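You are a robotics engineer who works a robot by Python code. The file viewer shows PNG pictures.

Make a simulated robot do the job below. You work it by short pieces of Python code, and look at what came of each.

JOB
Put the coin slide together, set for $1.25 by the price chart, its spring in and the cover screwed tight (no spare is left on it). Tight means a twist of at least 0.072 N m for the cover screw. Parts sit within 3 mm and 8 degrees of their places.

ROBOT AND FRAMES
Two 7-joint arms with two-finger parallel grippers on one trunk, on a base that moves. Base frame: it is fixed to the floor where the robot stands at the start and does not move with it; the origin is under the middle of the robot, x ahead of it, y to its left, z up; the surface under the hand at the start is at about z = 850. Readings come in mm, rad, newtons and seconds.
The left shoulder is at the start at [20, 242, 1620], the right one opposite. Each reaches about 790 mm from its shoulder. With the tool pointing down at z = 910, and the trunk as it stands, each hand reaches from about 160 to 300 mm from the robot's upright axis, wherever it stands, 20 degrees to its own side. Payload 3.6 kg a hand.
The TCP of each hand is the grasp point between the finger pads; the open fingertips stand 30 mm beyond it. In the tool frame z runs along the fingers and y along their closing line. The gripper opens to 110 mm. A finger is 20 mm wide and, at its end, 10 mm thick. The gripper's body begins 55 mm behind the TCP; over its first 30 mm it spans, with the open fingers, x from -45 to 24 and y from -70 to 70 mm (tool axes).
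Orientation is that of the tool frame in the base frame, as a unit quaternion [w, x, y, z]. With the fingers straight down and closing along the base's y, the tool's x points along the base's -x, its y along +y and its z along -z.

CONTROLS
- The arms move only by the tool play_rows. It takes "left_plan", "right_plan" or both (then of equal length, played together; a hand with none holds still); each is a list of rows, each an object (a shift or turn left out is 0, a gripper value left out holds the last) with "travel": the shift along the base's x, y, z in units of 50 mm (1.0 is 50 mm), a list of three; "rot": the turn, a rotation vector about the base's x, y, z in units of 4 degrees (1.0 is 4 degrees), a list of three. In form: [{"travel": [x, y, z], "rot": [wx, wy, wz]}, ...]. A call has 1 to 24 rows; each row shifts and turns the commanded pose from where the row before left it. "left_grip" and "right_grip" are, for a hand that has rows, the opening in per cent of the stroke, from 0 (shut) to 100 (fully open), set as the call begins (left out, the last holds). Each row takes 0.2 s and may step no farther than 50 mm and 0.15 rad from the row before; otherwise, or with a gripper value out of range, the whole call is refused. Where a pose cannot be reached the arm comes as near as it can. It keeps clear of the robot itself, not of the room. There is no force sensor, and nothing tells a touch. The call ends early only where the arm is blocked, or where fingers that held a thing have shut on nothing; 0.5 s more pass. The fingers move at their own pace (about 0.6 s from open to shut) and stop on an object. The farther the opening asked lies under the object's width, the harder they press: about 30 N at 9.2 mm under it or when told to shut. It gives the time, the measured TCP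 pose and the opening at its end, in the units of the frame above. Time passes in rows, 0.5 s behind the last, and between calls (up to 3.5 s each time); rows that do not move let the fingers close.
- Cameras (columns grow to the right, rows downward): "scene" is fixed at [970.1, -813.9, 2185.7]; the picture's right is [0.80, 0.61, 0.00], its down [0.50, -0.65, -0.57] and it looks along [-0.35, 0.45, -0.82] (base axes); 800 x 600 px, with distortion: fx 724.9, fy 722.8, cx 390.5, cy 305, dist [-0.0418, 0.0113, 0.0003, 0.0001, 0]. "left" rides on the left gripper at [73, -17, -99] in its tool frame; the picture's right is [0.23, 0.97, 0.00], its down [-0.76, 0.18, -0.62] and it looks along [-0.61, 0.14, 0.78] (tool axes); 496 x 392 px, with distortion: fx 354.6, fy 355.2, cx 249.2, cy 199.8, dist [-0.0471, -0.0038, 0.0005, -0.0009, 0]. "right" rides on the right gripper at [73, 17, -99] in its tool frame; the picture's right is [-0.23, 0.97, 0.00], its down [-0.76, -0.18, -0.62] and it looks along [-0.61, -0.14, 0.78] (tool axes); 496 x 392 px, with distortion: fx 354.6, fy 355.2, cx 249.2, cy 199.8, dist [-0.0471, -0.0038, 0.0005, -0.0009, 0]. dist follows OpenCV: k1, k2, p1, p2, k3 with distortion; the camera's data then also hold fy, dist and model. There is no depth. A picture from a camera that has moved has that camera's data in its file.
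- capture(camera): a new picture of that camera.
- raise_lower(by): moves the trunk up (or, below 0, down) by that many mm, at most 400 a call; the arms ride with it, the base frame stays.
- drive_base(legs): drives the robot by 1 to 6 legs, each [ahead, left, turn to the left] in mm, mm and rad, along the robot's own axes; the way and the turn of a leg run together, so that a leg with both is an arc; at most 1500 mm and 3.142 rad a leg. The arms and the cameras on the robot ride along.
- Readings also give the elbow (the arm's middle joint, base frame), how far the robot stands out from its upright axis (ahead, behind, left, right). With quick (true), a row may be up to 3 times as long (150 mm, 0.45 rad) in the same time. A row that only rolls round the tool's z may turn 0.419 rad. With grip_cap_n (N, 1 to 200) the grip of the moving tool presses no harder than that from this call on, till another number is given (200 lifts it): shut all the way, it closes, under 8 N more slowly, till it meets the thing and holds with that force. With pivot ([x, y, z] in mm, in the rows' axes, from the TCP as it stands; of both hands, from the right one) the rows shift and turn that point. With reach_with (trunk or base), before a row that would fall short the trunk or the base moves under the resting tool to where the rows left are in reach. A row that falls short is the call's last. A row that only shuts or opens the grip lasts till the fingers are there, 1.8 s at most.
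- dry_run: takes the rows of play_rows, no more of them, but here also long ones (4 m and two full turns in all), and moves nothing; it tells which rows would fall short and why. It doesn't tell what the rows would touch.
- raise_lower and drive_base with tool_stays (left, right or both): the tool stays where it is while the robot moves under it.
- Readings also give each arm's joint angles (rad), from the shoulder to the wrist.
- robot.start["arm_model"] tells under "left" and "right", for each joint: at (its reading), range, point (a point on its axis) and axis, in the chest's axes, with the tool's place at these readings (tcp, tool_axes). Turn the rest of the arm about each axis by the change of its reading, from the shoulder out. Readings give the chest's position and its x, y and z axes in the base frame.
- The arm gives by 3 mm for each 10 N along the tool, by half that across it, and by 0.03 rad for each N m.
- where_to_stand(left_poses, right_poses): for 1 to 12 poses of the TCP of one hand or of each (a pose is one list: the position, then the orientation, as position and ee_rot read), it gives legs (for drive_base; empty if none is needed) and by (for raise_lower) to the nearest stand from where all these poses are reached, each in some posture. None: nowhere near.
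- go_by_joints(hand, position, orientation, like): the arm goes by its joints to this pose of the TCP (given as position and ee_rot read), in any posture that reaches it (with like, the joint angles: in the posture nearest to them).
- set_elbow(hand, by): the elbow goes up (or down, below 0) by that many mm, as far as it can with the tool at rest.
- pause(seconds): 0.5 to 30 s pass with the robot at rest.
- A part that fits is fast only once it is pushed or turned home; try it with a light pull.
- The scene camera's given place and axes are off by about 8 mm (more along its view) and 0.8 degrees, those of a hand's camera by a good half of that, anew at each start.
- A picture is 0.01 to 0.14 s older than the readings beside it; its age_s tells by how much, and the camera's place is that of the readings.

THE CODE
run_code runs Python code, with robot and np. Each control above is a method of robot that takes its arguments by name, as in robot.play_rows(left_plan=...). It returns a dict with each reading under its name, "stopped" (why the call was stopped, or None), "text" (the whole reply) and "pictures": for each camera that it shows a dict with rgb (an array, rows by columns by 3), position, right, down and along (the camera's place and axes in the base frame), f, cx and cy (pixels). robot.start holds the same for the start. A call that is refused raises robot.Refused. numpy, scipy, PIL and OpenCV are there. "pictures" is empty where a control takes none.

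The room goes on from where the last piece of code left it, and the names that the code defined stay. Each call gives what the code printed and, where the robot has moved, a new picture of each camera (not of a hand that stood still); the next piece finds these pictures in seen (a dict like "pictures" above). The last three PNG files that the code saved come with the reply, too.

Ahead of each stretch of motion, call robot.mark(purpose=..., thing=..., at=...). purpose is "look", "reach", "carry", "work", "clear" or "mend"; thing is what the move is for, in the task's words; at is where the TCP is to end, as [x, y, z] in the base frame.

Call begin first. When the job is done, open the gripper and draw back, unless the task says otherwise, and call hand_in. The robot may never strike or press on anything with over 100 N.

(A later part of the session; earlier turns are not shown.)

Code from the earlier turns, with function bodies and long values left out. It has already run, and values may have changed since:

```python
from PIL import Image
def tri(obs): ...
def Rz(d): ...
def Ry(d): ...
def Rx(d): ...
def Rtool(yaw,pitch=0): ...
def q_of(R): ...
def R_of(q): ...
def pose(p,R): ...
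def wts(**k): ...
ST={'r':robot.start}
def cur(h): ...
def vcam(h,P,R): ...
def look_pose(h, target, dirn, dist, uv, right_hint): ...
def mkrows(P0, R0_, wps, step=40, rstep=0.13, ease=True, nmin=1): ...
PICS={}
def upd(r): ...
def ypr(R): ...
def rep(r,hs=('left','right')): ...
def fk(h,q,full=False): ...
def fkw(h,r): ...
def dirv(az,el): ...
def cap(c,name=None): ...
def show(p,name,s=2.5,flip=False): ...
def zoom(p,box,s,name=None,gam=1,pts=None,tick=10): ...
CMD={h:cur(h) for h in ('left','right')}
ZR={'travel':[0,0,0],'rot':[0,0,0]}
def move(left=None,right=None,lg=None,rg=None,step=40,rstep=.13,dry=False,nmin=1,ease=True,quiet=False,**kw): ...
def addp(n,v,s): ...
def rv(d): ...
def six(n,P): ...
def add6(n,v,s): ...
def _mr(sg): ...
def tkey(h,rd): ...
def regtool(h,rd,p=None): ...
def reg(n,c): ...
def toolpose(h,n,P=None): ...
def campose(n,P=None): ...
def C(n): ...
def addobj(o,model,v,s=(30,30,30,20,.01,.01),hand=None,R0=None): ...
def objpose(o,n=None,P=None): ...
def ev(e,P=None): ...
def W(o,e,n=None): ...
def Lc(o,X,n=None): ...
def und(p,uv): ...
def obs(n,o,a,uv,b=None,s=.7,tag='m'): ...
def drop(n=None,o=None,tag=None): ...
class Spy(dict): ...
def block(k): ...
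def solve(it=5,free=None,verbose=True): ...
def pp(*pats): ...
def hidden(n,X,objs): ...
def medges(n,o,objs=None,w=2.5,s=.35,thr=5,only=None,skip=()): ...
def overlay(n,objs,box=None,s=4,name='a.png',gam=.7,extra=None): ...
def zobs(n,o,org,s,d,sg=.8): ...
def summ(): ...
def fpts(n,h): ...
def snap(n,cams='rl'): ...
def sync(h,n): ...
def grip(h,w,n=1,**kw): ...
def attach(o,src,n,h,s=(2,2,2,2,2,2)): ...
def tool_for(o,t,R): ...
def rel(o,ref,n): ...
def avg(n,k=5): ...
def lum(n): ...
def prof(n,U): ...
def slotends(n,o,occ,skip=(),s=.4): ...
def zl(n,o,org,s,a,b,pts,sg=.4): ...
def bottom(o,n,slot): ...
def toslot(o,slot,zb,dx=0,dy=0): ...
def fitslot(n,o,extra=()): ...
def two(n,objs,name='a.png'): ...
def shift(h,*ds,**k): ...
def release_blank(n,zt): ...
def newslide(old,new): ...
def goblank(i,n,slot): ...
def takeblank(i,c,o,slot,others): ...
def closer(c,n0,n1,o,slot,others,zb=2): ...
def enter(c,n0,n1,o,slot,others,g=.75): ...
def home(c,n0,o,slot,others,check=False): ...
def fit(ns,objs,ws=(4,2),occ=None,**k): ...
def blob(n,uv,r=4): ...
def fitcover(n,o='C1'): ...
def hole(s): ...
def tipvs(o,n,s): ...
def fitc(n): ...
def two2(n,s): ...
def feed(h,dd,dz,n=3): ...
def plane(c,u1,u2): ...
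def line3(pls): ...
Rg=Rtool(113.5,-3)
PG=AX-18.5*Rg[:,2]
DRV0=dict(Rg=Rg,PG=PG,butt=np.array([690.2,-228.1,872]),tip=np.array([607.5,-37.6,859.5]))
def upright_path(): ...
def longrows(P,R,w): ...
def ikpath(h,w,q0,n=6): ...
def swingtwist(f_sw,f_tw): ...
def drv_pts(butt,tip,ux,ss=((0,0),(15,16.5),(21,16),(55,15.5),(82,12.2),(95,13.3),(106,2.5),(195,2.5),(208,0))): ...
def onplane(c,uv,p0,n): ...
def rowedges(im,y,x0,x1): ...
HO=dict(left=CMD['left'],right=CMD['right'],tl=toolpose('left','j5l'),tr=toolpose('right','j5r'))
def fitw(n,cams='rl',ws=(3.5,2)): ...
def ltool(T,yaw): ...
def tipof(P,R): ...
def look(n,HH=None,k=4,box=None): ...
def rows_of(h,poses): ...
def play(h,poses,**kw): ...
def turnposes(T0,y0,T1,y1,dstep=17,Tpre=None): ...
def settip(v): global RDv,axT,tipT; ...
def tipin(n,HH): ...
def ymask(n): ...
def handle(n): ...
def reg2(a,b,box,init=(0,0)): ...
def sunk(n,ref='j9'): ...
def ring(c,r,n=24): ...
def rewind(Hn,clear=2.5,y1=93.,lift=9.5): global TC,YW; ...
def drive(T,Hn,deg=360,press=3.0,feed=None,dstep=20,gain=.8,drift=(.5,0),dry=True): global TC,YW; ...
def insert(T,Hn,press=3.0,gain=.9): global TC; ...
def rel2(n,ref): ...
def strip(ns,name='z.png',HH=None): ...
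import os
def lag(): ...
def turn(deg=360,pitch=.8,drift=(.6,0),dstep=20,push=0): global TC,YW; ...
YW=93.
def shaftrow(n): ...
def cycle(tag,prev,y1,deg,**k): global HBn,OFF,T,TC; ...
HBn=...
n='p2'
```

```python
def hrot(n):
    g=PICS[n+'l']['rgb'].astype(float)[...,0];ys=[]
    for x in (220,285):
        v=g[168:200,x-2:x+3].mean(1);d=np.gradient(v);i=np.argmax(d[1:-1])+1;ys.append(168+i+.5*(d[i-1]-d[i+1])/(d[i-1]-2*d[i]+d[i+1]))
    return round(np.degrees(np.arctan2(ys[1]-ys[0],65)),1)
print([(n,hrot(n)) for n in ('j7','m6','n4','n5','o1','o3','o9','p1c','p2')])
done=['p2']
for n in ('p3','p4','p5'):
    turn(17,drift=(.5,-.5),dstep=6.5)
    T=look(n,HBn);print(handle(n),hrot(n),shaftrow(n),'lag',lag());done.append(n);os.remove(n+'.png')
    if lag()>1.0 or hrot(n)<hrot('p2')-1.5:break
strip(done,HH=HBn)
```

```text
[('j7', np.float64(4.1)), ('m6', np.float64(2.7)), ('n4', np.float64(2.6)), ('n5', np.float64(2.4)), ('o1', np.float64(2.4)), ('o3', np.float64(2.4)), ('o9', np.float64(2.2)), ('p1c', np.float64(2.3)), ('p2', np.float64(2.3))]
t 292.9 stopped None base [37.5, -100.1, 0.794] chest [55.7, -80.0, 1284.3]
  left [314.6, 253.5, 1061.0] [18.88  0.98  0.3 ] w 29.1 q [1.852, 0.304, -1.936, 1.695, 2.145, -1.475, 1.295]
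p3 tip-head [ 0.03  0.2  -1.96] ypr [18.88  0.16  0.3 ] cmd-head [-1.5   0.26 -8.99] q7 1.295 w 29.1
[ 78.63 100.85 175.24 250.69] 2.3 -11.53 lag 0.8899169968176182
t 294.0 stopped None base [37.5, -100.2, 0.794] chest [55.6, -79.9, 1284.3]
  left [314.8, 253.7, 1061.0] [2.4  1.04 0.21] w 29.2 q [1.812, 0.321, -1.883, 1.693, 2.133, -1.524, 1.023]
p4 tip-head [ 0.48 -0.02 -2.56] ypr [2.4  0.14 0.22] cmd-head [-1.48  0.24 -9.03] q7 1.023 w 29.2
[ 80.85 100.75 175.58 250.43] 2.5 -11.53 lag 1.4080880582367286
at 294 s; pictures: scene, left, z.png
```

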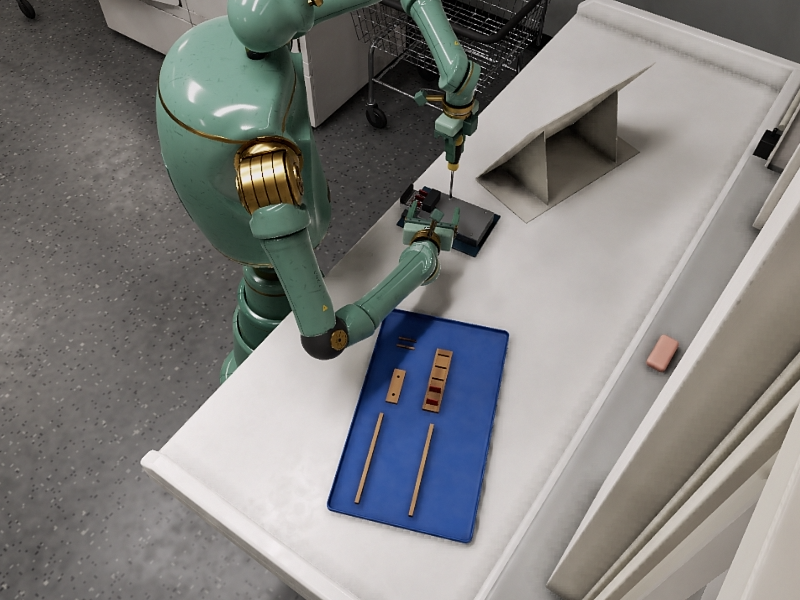

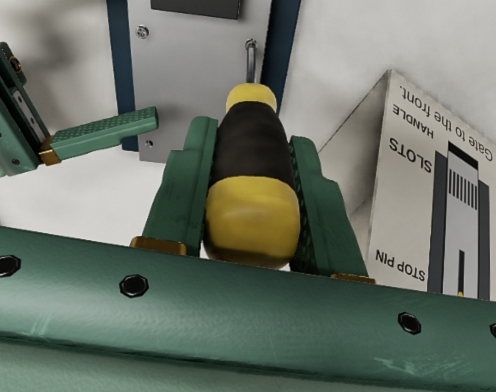

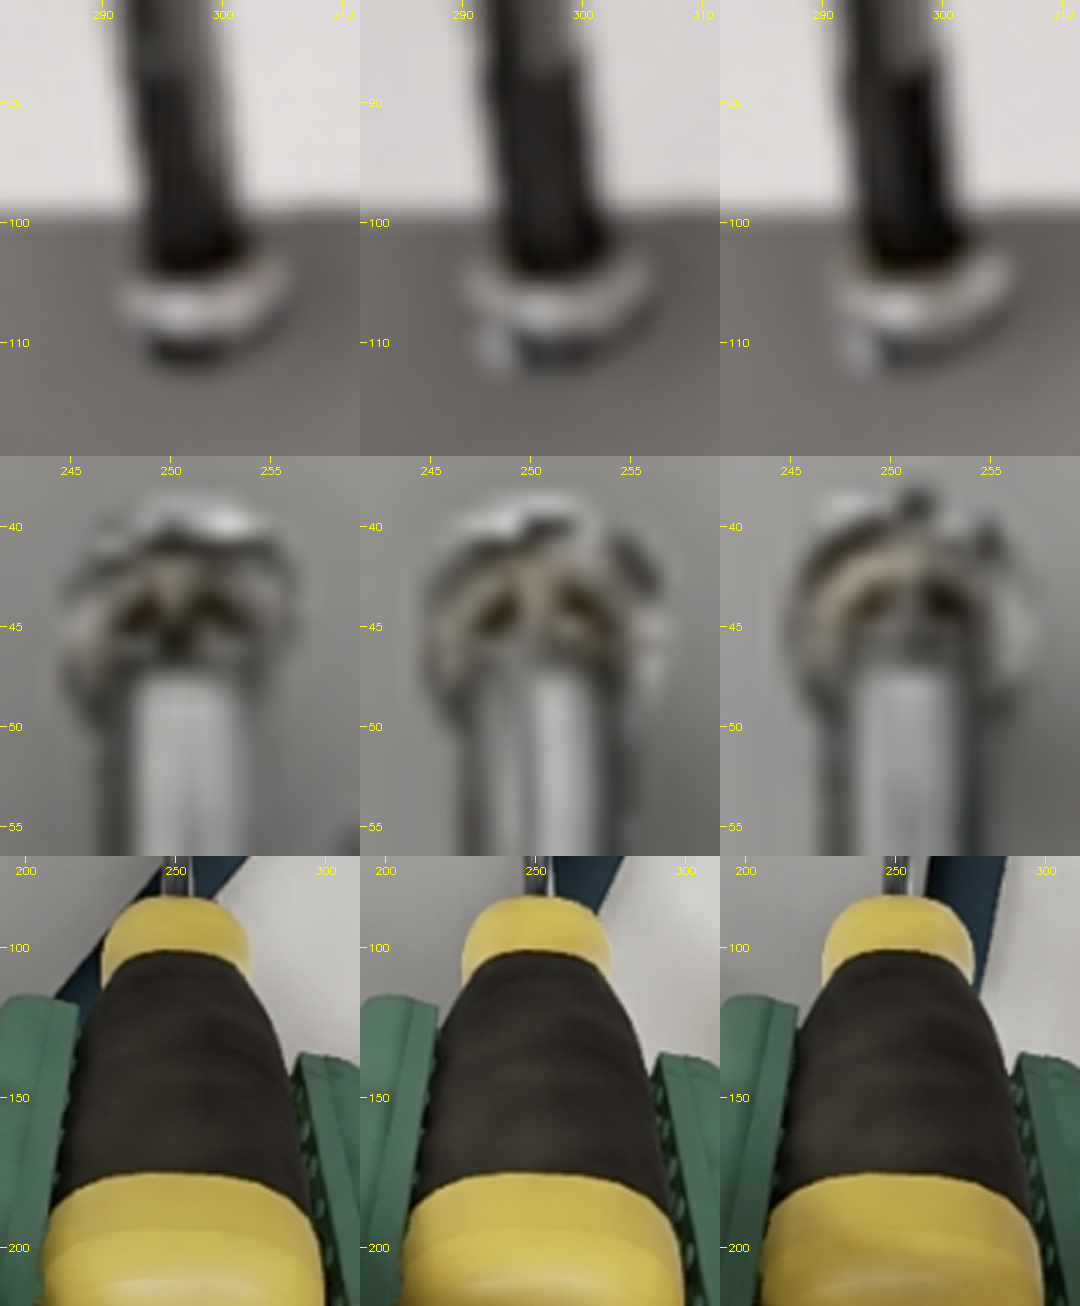

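```python
settip([3.7,.1,174.0]);TC=tipof(*CMD['left'])
robot.mark(purpose='carry',thing='screwdriver',at=[365,119,1076])
Tup=TC+[0,0,20];T1=np.array([365.0,120,902.5])
wl=[ltool(TC+[0,0,5],YW+1.4),ltool(Tup,YW+1.4)]
pl=[ltool(TC+[0,0,5],YW+1.4),ltool(TC+[0,0,13],YW+1.4),ltool(Tup,YW+2)]
fs=np.cumsum([.4,1,1,1,1,1,.8,.4]);fs/=fs[-1]
pl+=[ltool(Tup+(T1-Tup)*f+[0,0,5*np.sin(np.pi*f)],YW+2+(35-YW-2)*f) for f in fs]
rr=mkrows(*CMD['right'],[((358,124,960),Rtool(300,-82)),HO['right']],nmin=9)+[dict(ZR)]*2
rl=rows_of('left',pl);print(len(rl),len(rr))
txt=robot.dry_run(left_plan=rl,right_plan=rr)['text'];print(txt)
if 'every row' in txt:
    r=upd(robot.play_rows(left_plan=rl,right_plan=rr,right_grip=70/1.1));CMD['left']=pl[-1];CMD['right']=HO['right'];rep(r)
    snap('q1','rl');fitw('q1','l')
    tl,Rl=toolpose('left','q1l');t,R=toolpose('right','q1r')
    print('in right',R.T@(tipof(tl,Rl)-t),R.T@(tl+Rl@[0,0,-33]-t))
    a=zoom(PICS['q1r'],(100,0,400,300),3,None,.7,tick=20);b=zoom(PICS['q1l'],(196,0,496,300),3,None,.7,tick=20)
    Image.fromarray(np.hstack([a,b])).save('z.png')
```

```text
11 11
every row is in reach
t 296.6 stopped None base [37.5, -100.2, 0.794] chest [56.0, -79.6, 1284.3]
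  left [365.4, 120.2, 1081.0] [34.8   0.8  -0.13] w 29.2 q [1.946, -0.079, -1.937, 1.571, 2.281, -1.408, 1.751]
  right [375.0, 104.9, 1025.1] [ 89.   -89.82 144.13] w 69.5 q [0.183, 0.716, -0.531, 1.895, 2.463, -0.901, 1.824]
in right [-118.18    0.89   16.12] [88.85  1.63 17.32]
at 297 s; pictures: scene, right, left, z.png
```

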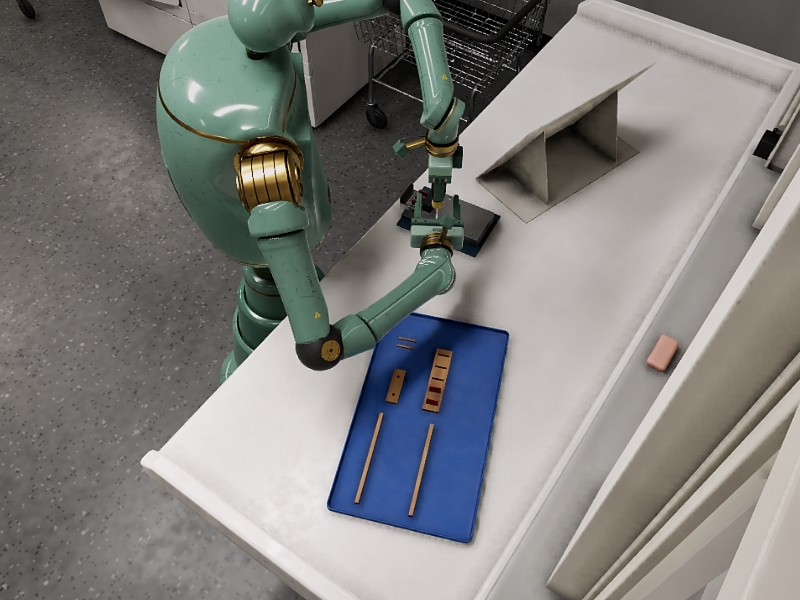

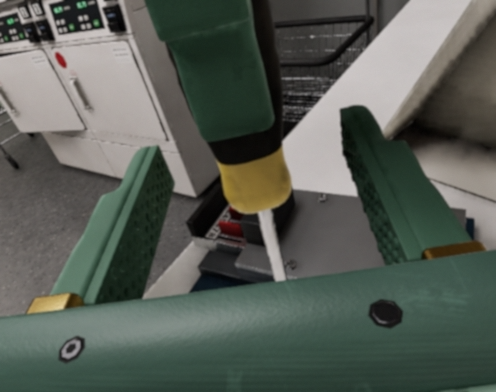

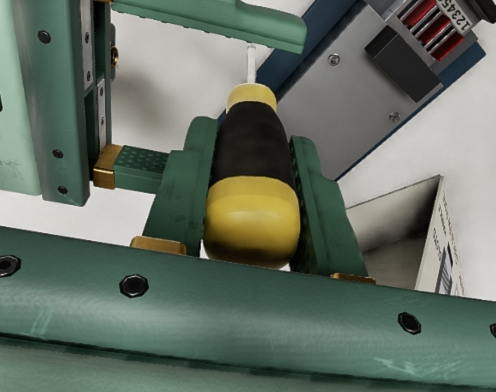

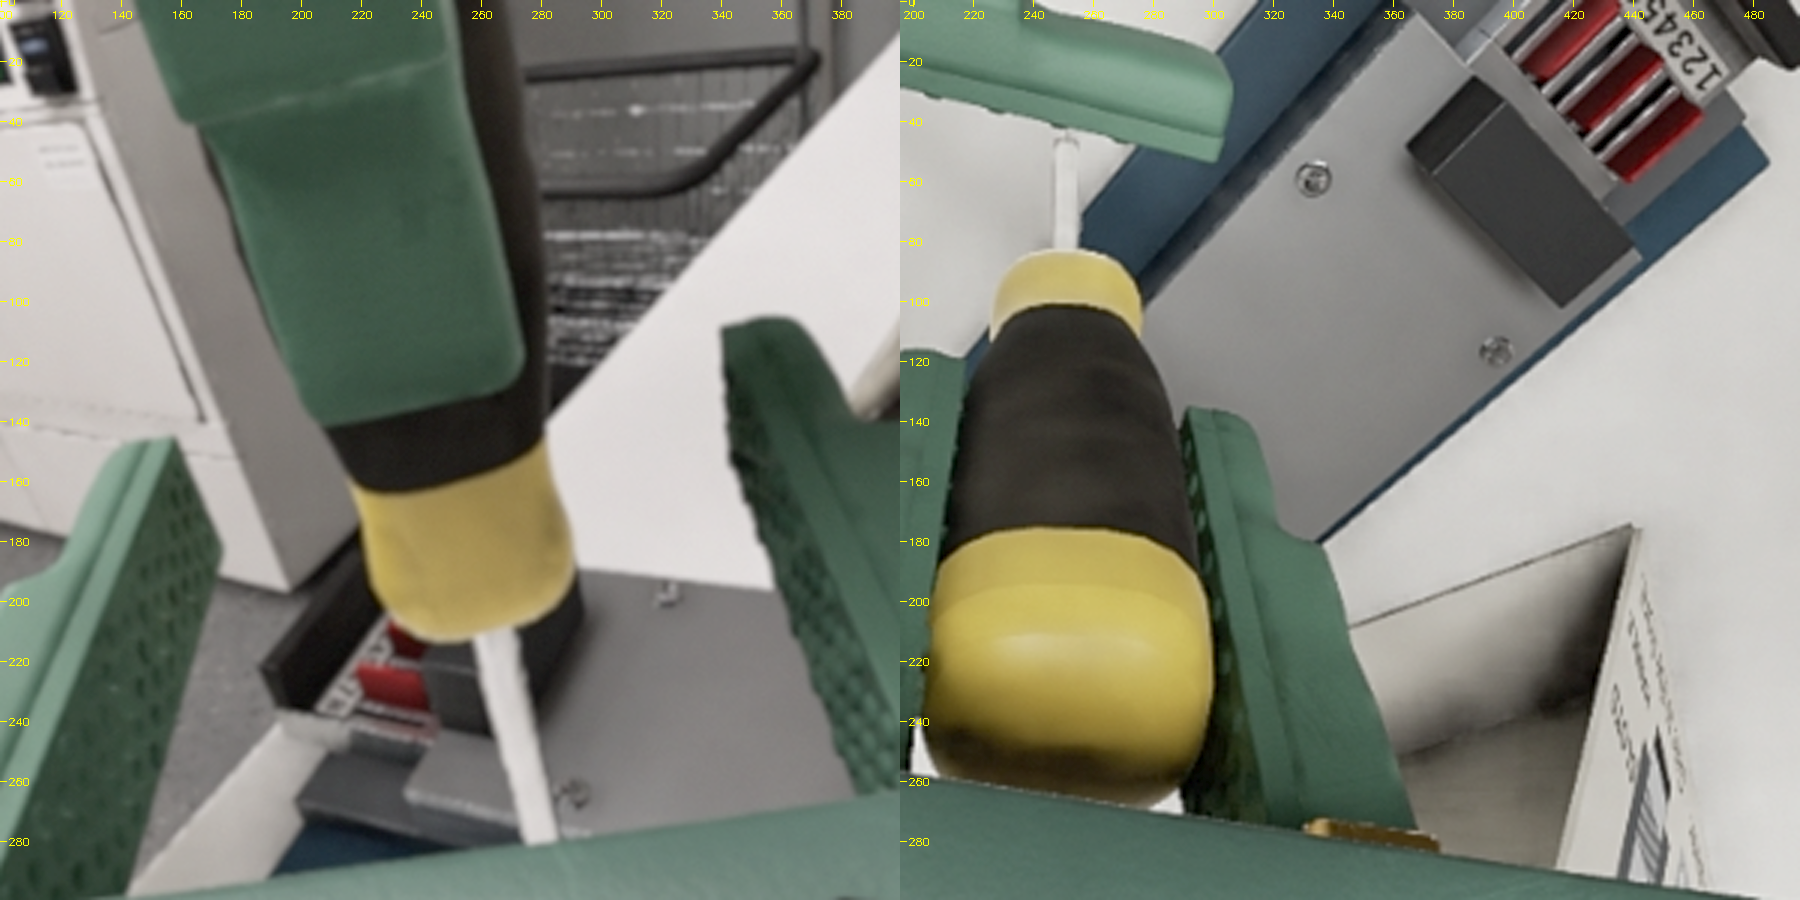

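```python
d=R@np.array([-6.3,-1.2,2.8])
P,Rr=CMD['left']
move(left=[(P+d,Rr)],right=[],rg=38,nmin=1,quiet=True)
grip('right',0,grip_cap_n=30)
snap('q2','rl')
a=zoom(PICS['q2r'],(100,0,400,300),3,None,.7,tick=20);b=zoom(PICS['j6r'],(100,0,400,300),3,None,.7,tick=20)
Image.fromarray(np.hstack([a,b])).save('z.png');rep(ST['r'])
```

```text
grip right 27.5 None [375.0, 104.9, 1025.0] t 297.9
t 297.9 stopped None base [37.5, -100.2, 0.794] chest [56.0, -79.7, 1284.3]
  left [363.3, 121.9, 1073.2] [34.55  0.98 -0.31] w 29.2 q [1.937, -0.073, -1.946, 1.581, 2.26, -1.396, 1.752]
  right [375.0, 104.9, 1025.0] [ 76.4  -89.67 131.67] w 27.5 q [0.185, 0.716, -0.532, 1.894, 2.464, -0.904, 1.824]
at 298 s; pictures: scene, right, left, z.png
```

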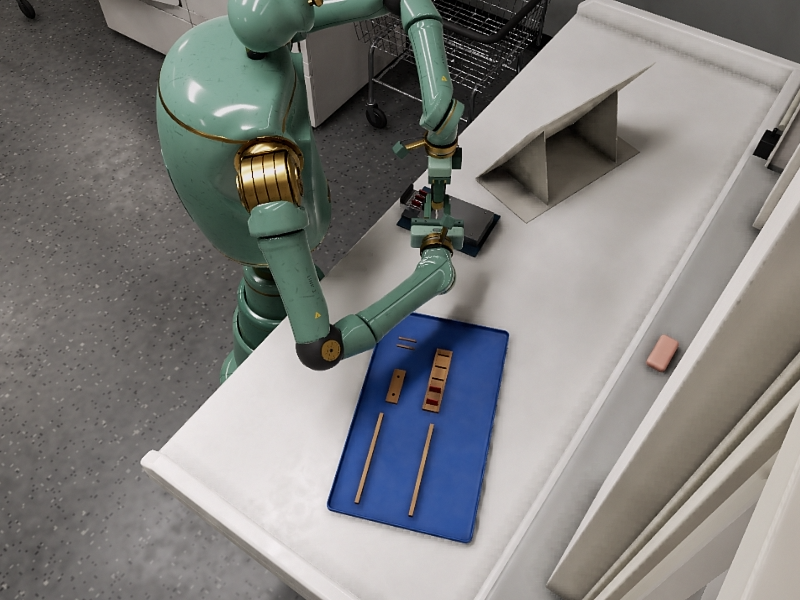

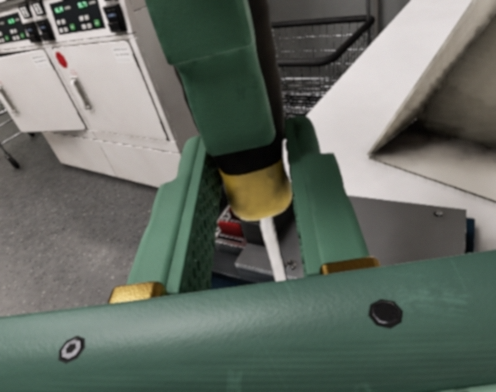

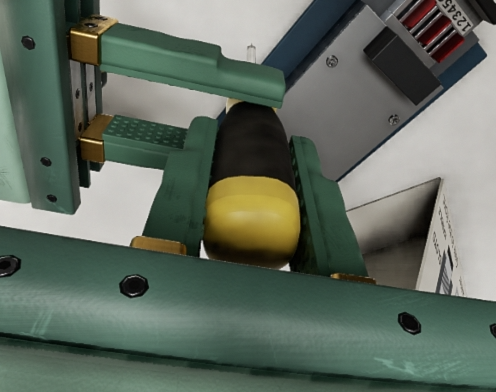

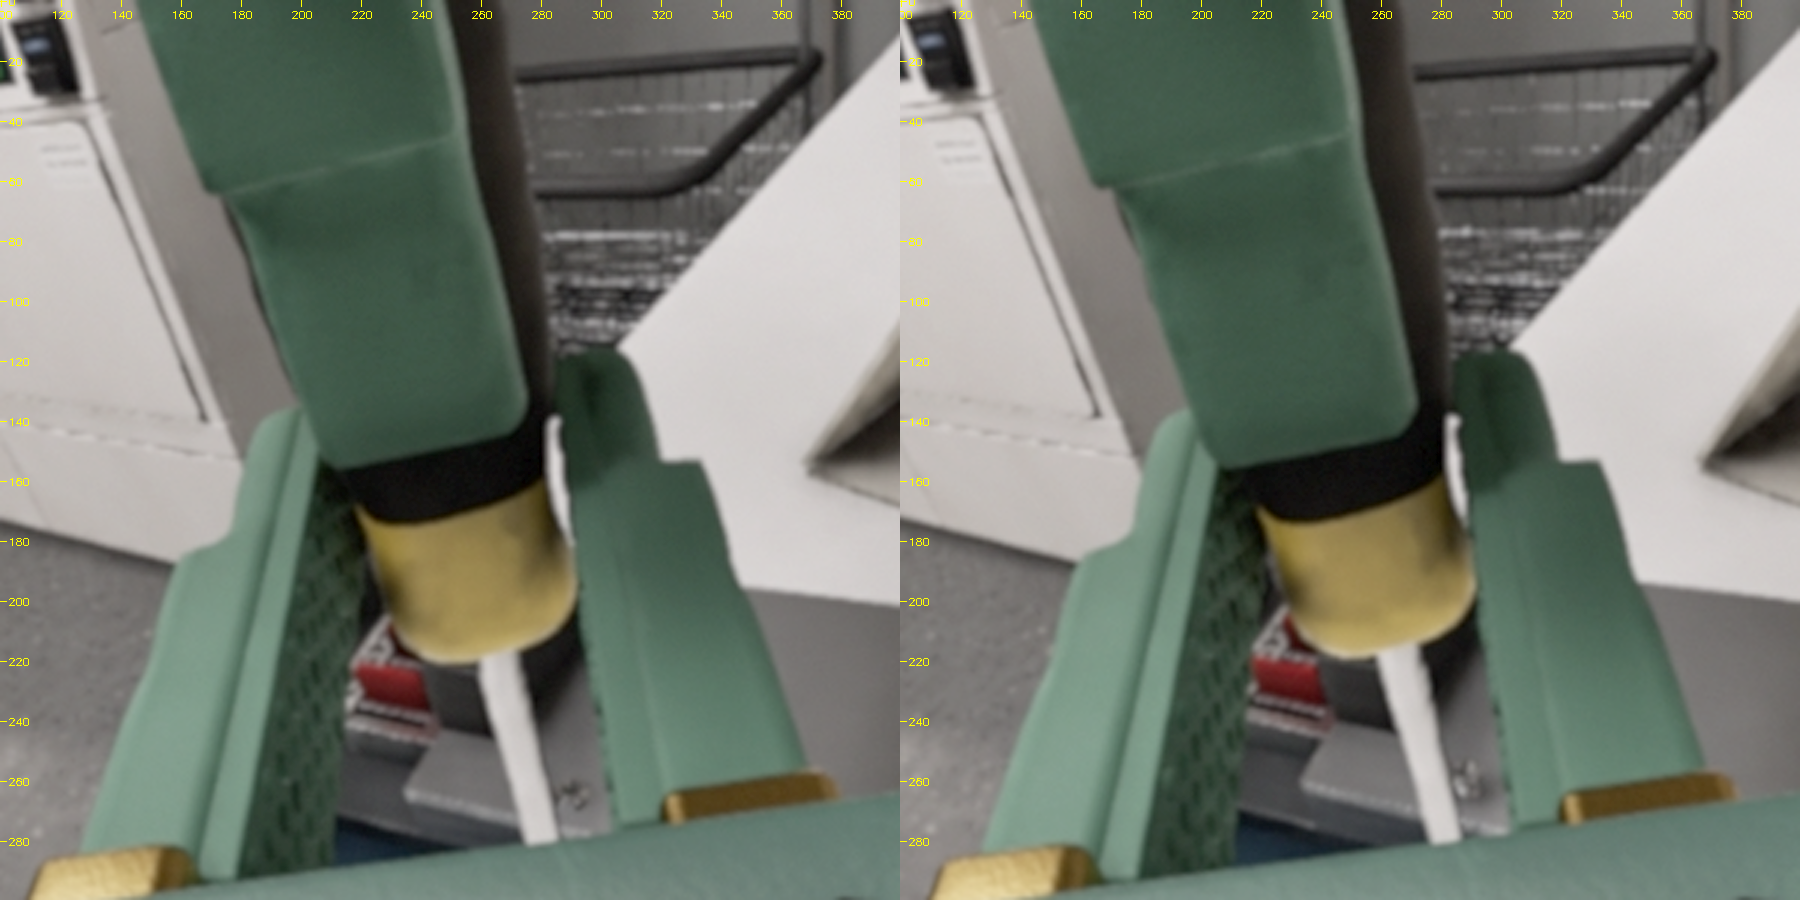

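```python
robot.mark(purpose='carry',thing='screwdriver',at=PG.round().tolist())
P1=PG+[0,0,55]
wr=upright_path()[::-1][1:]+[(PG+[0,0,12],Rg)]
rr=[dict(ZR)]*3+mkrows(*CMD['right'],wr,rstep=.147)
wl=[(CMD['left'][0]+[0,0,75],CMD['left'][1]),((330,170,1160),Rtool(22)),((250,270,1150),Rtool(0))]
rl=mkrows(*CMD['left'],wl,step=36)
rl+=[dict(ZR)]*(len(rr)-len(rl));print(len(rr))
txt=robot.dry_run(right_plan=longrows(*CMD['right'],wr))['text'];txt2=robot.dry_run(left_plan=rl[:24],right_plan=rr[:24])['text'];print(txt,txt2)
if 'every row' in txt and 'every row' in txt2:
    grip('left',80)
    r=upd(robot.play_rows(left_plan=rl[:24],right_plan=rr[:24]))
    if not r['stopped']:r=upd(robot.play_rows(right_plan=rr[24:]))
    print(r['stopped'])
    CMD['left']=(np.array(wl[-1][0],float),wl[-1][1]);CMD['right']=wr[-1];rep(r)
    snap('q3','rl');fit(['q3r'],['K']);print(toolpose('right','q3r')[0],ypr(toolpose('right','q3r')[1]),DRV0['tool'][0])
    a=zoom(PICS['q3r'],(100,0,400,300),3,None,.7,tick=20);b=zoom(PICS['j3r'],(100,0,400,300),3,None,.7,tick=20)
    Image.fromarray(np.hstack([a,b])).save('z.png')
```

```text
28
every row is in reach every row is in reach
grip left 79.6 None [363.6, 120.1, 1073.4] t 298.8
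None
t 305.1 stopped None base [37.5, -100.2, 0.794] chest [56.1, -79.7, 1283.8]
  left [251.6, 269.9, 1154.1] [-0.23 -0.23  0.11] w 79.6 q [1.99, 0.532, -1.787, 1.906, 2.375, -1.738, 1.061]
  right [655.4, -149.8, 898.1] [113.76  -3.4   -0.03] w 27.5 q [0.349, 1.059, -0.443, 1.588, 1.595, -1.81, -0.391]
[ 656.48 -150.51  898.22] [113.82  -3.31   0.1 ] [ 656.45 -152.09  886.06]
at 305 s; pictures: scene, right, left, z.png
```

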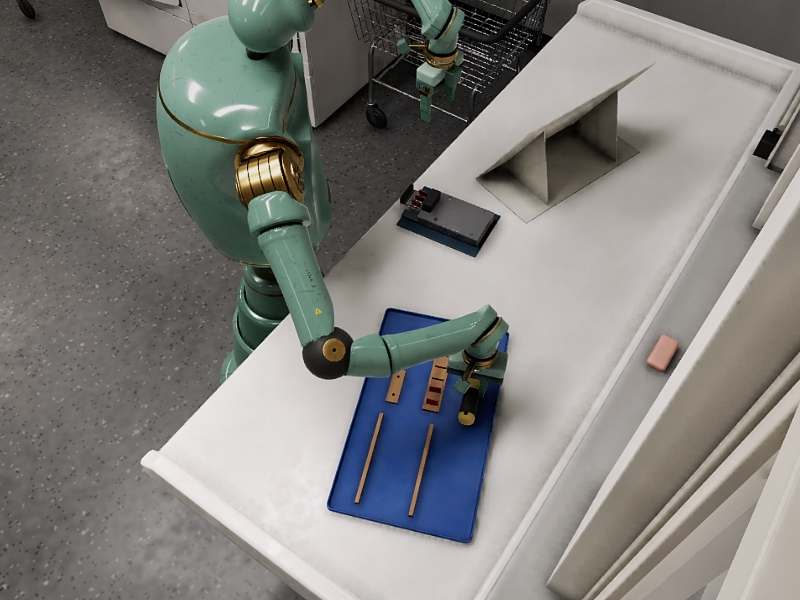

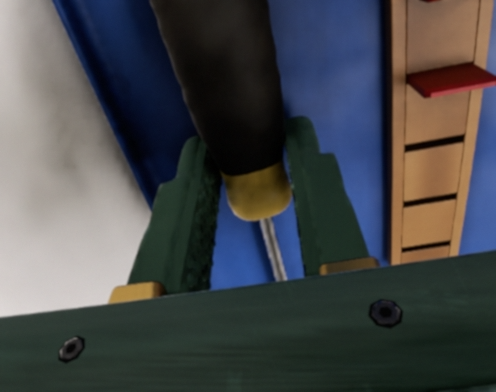

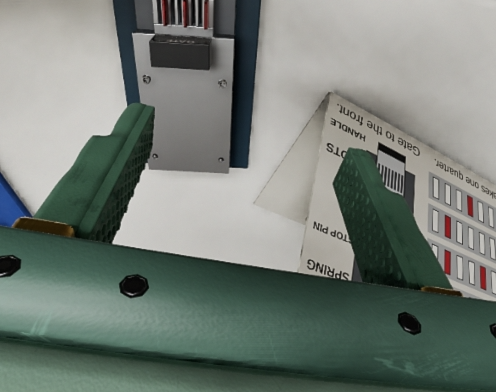

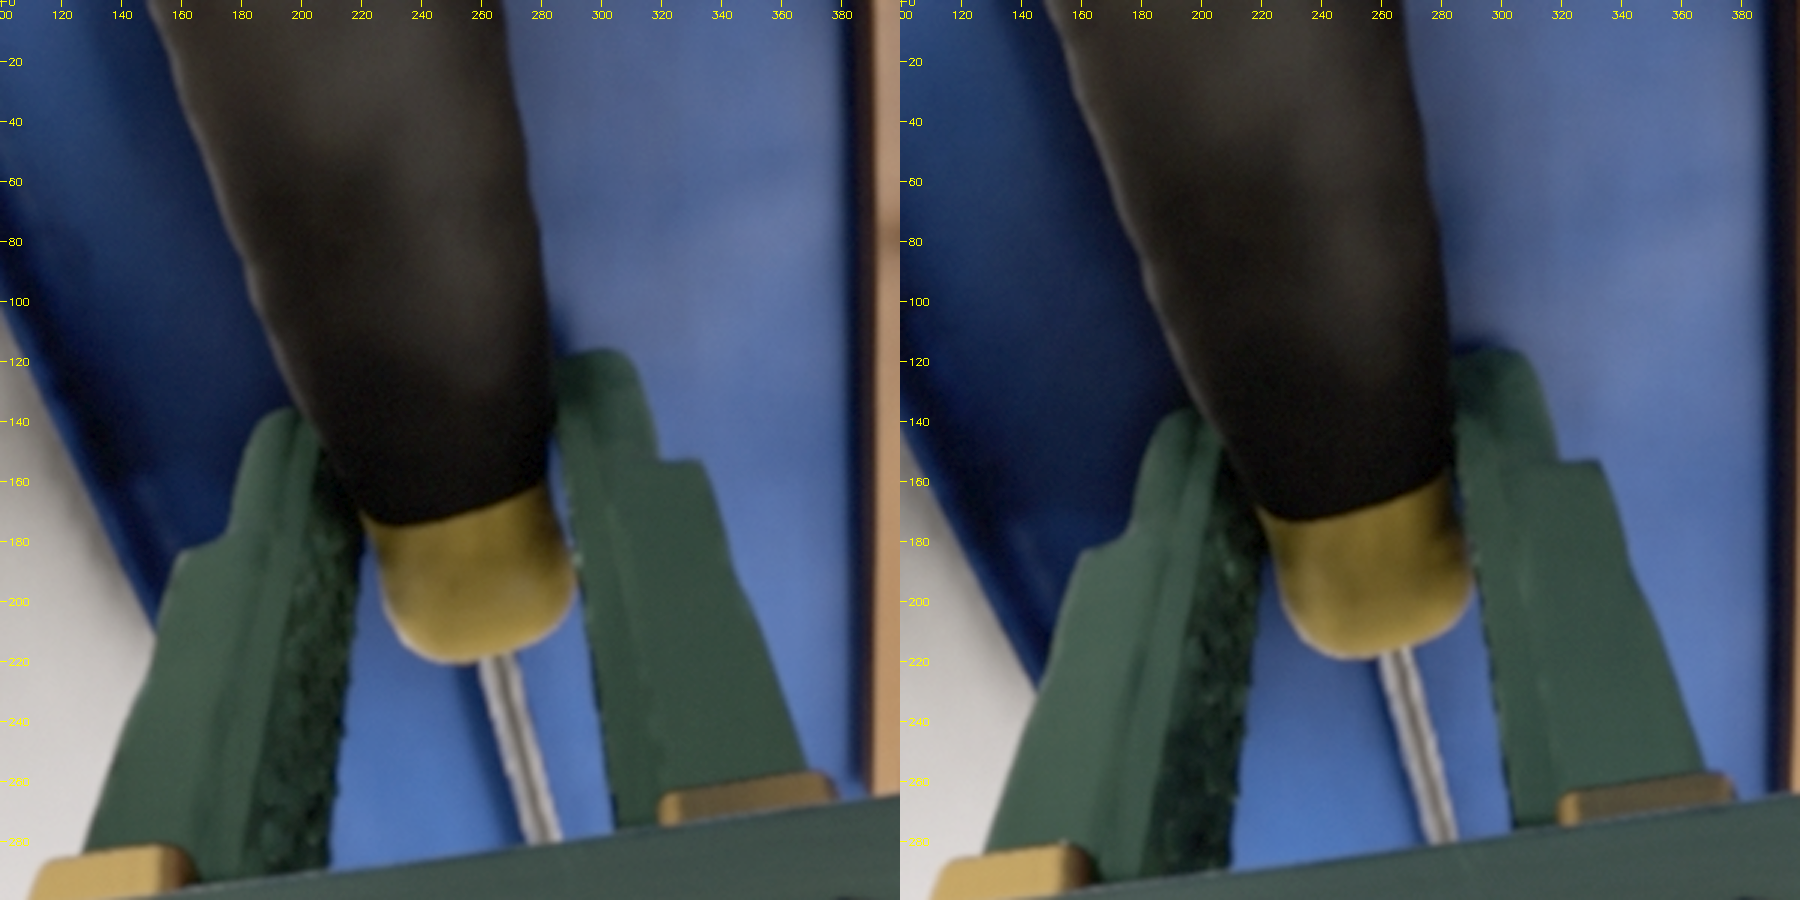

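```python
shift('right',(0,-.5,-8),(0,-.8,-12.5),step=5)
robot.mark(purpose='clear',thing='screwdriver',at=[610,-170,1030])
grip('right',56)
P=CMD['right'][0]
move(right=[(P+[0,0,55],Rg),((610,-170,1030),Rtool(110))])
snap('q4','rls');avg('q4l',6);avg('q4s',6);fitw('q4','l')
print('cover vs housing',rel('C4','H','q4l'))
overlay('q4l',['H','C4'],(100,0,280,190),6,'z.png',.8)
a=zoom(PICS['q4s'],(310,160,560,550),3,None,.8,tick=50);b=zoom(PICS['j0s'],(310,160,560,550),3,None,.8,tick=50)
Image.fromarray(np.hstack([a,b])).save('z2.png')
```

```text
t 306.3 stopped None base [37.5, -100.1, 0.794] chest [55.9, -79.5, 1283.9]
  right [655.7, -152.5, 887.5] [113.76  -3.34  -0.13] w 27.5 q [0.339, 1.04, -0.447, 1.566, 1.56, -1.778, -0.414]
  err [-1.11 -1.39  2.53] fk err [-1.85  0.46  1.5 ] rot [-0.26 -0.25  0.27]
grip right 55.4 None [655.7, -150.9, 884.3] t 307.1
t 308.5 stopped None base [37.5, -100.1, 0.794] chest [56.0, -79.7, 1283.8]
  right [609.2, -169.7, 1029.0] [110.11  -0.19  -0.13] w 55.4 q [0.251, 1.515, -0.346, 1.988, 1.979, -1.733, -0.155]
  err [-0.8  0.3 -1. ] fk err [-1.55 -0.35 -0.68] rot [-0.13 -0.19  0.11]
C4 in H [0.14 0.15 4.  ] ypr [-0.03  0.21  0.03]
cover vs housing (array([0.14, 0.15, 4.  ]), array([-0.03,  0.21,  0.03]))
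at 308 s; pictures: scene, right, z.png, z2.png
```

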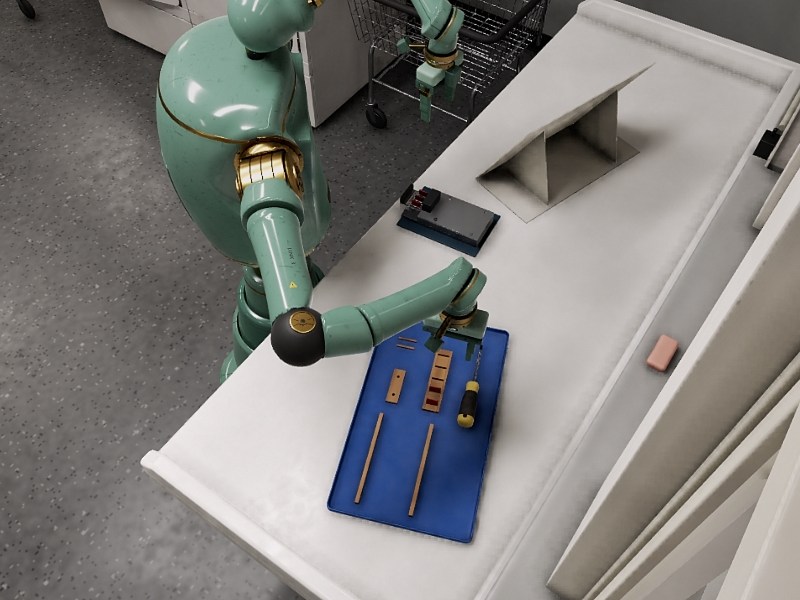

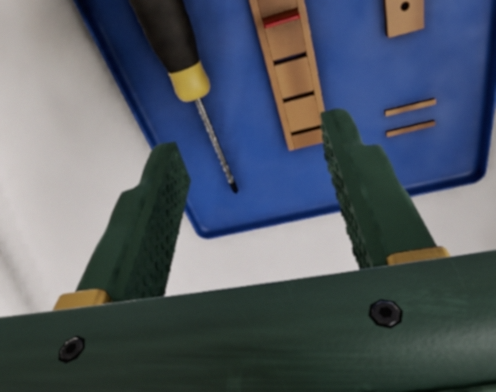

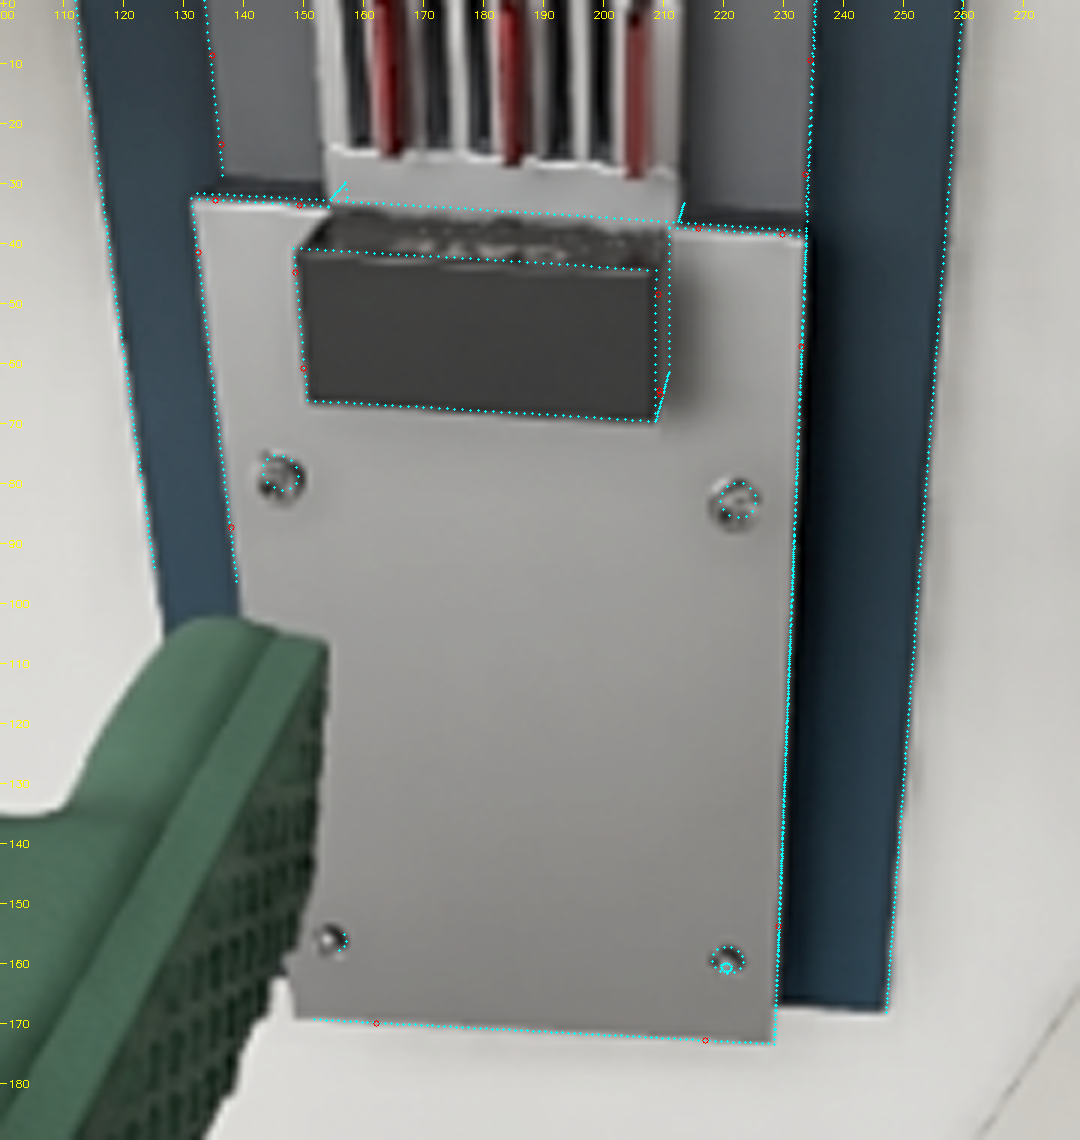

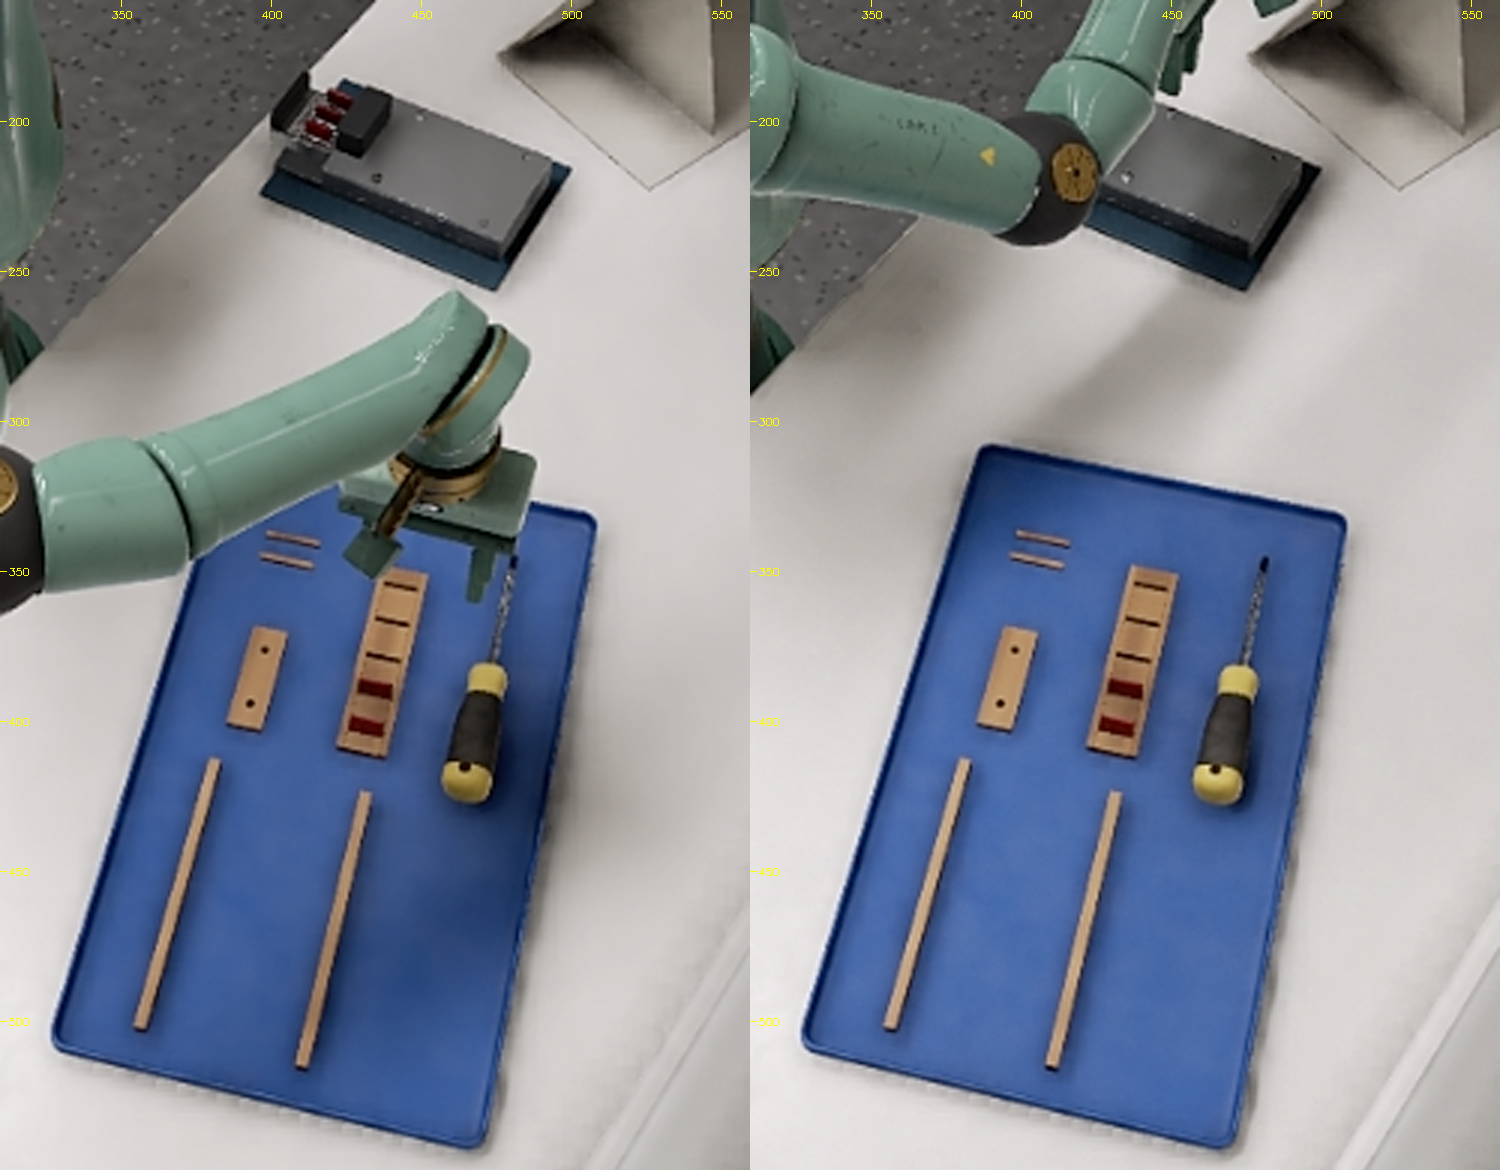

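```python
Image.fromarray(PICS['chart2']['rgb']).resize((1488,1176),Image.BICUBIC).save('z.png')
zoom(PICS['n2l'],(290,45,395,160),9,'z2.png',.7)
```

```text
at 308 s; pictures: z.png, z2.png
```

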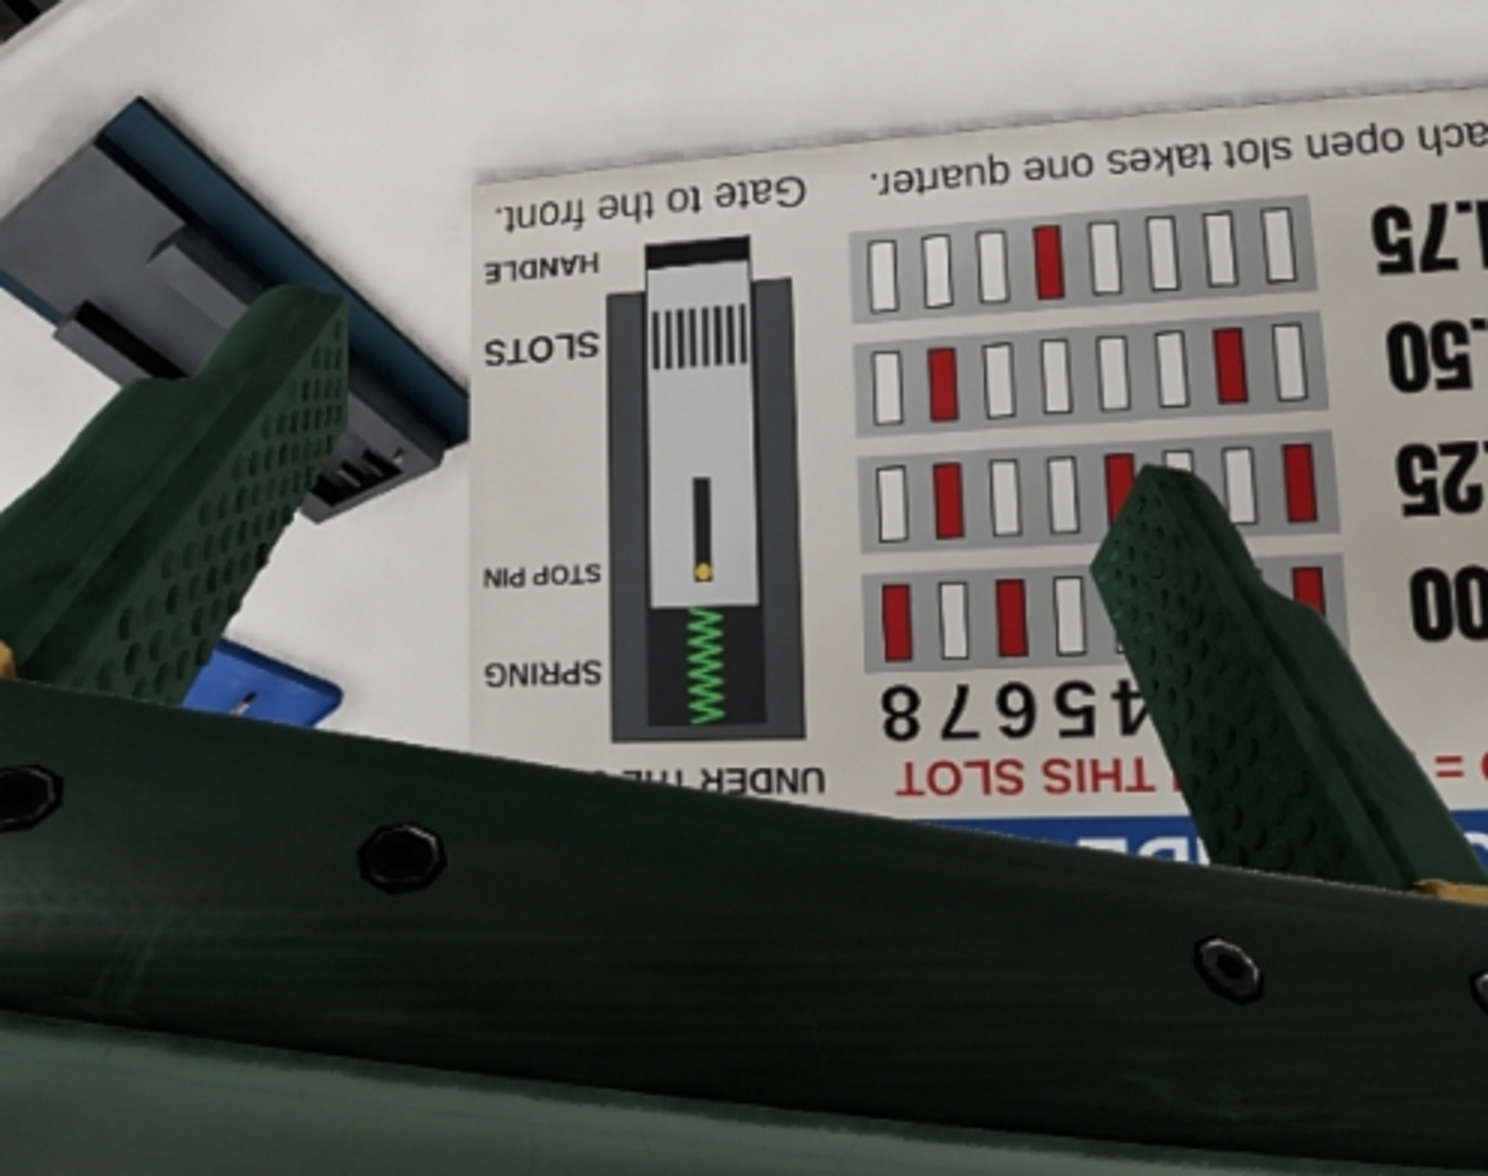

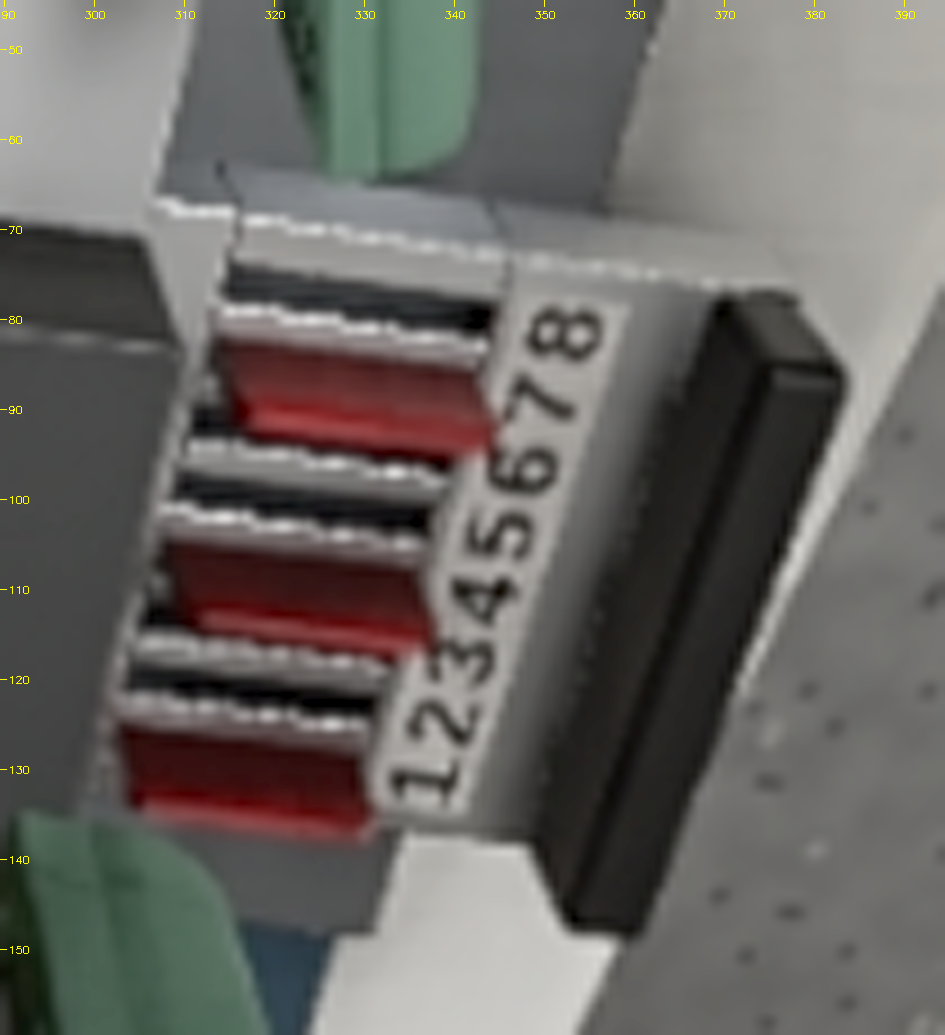

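Request:
hand_in()

```text
Handed in.
```

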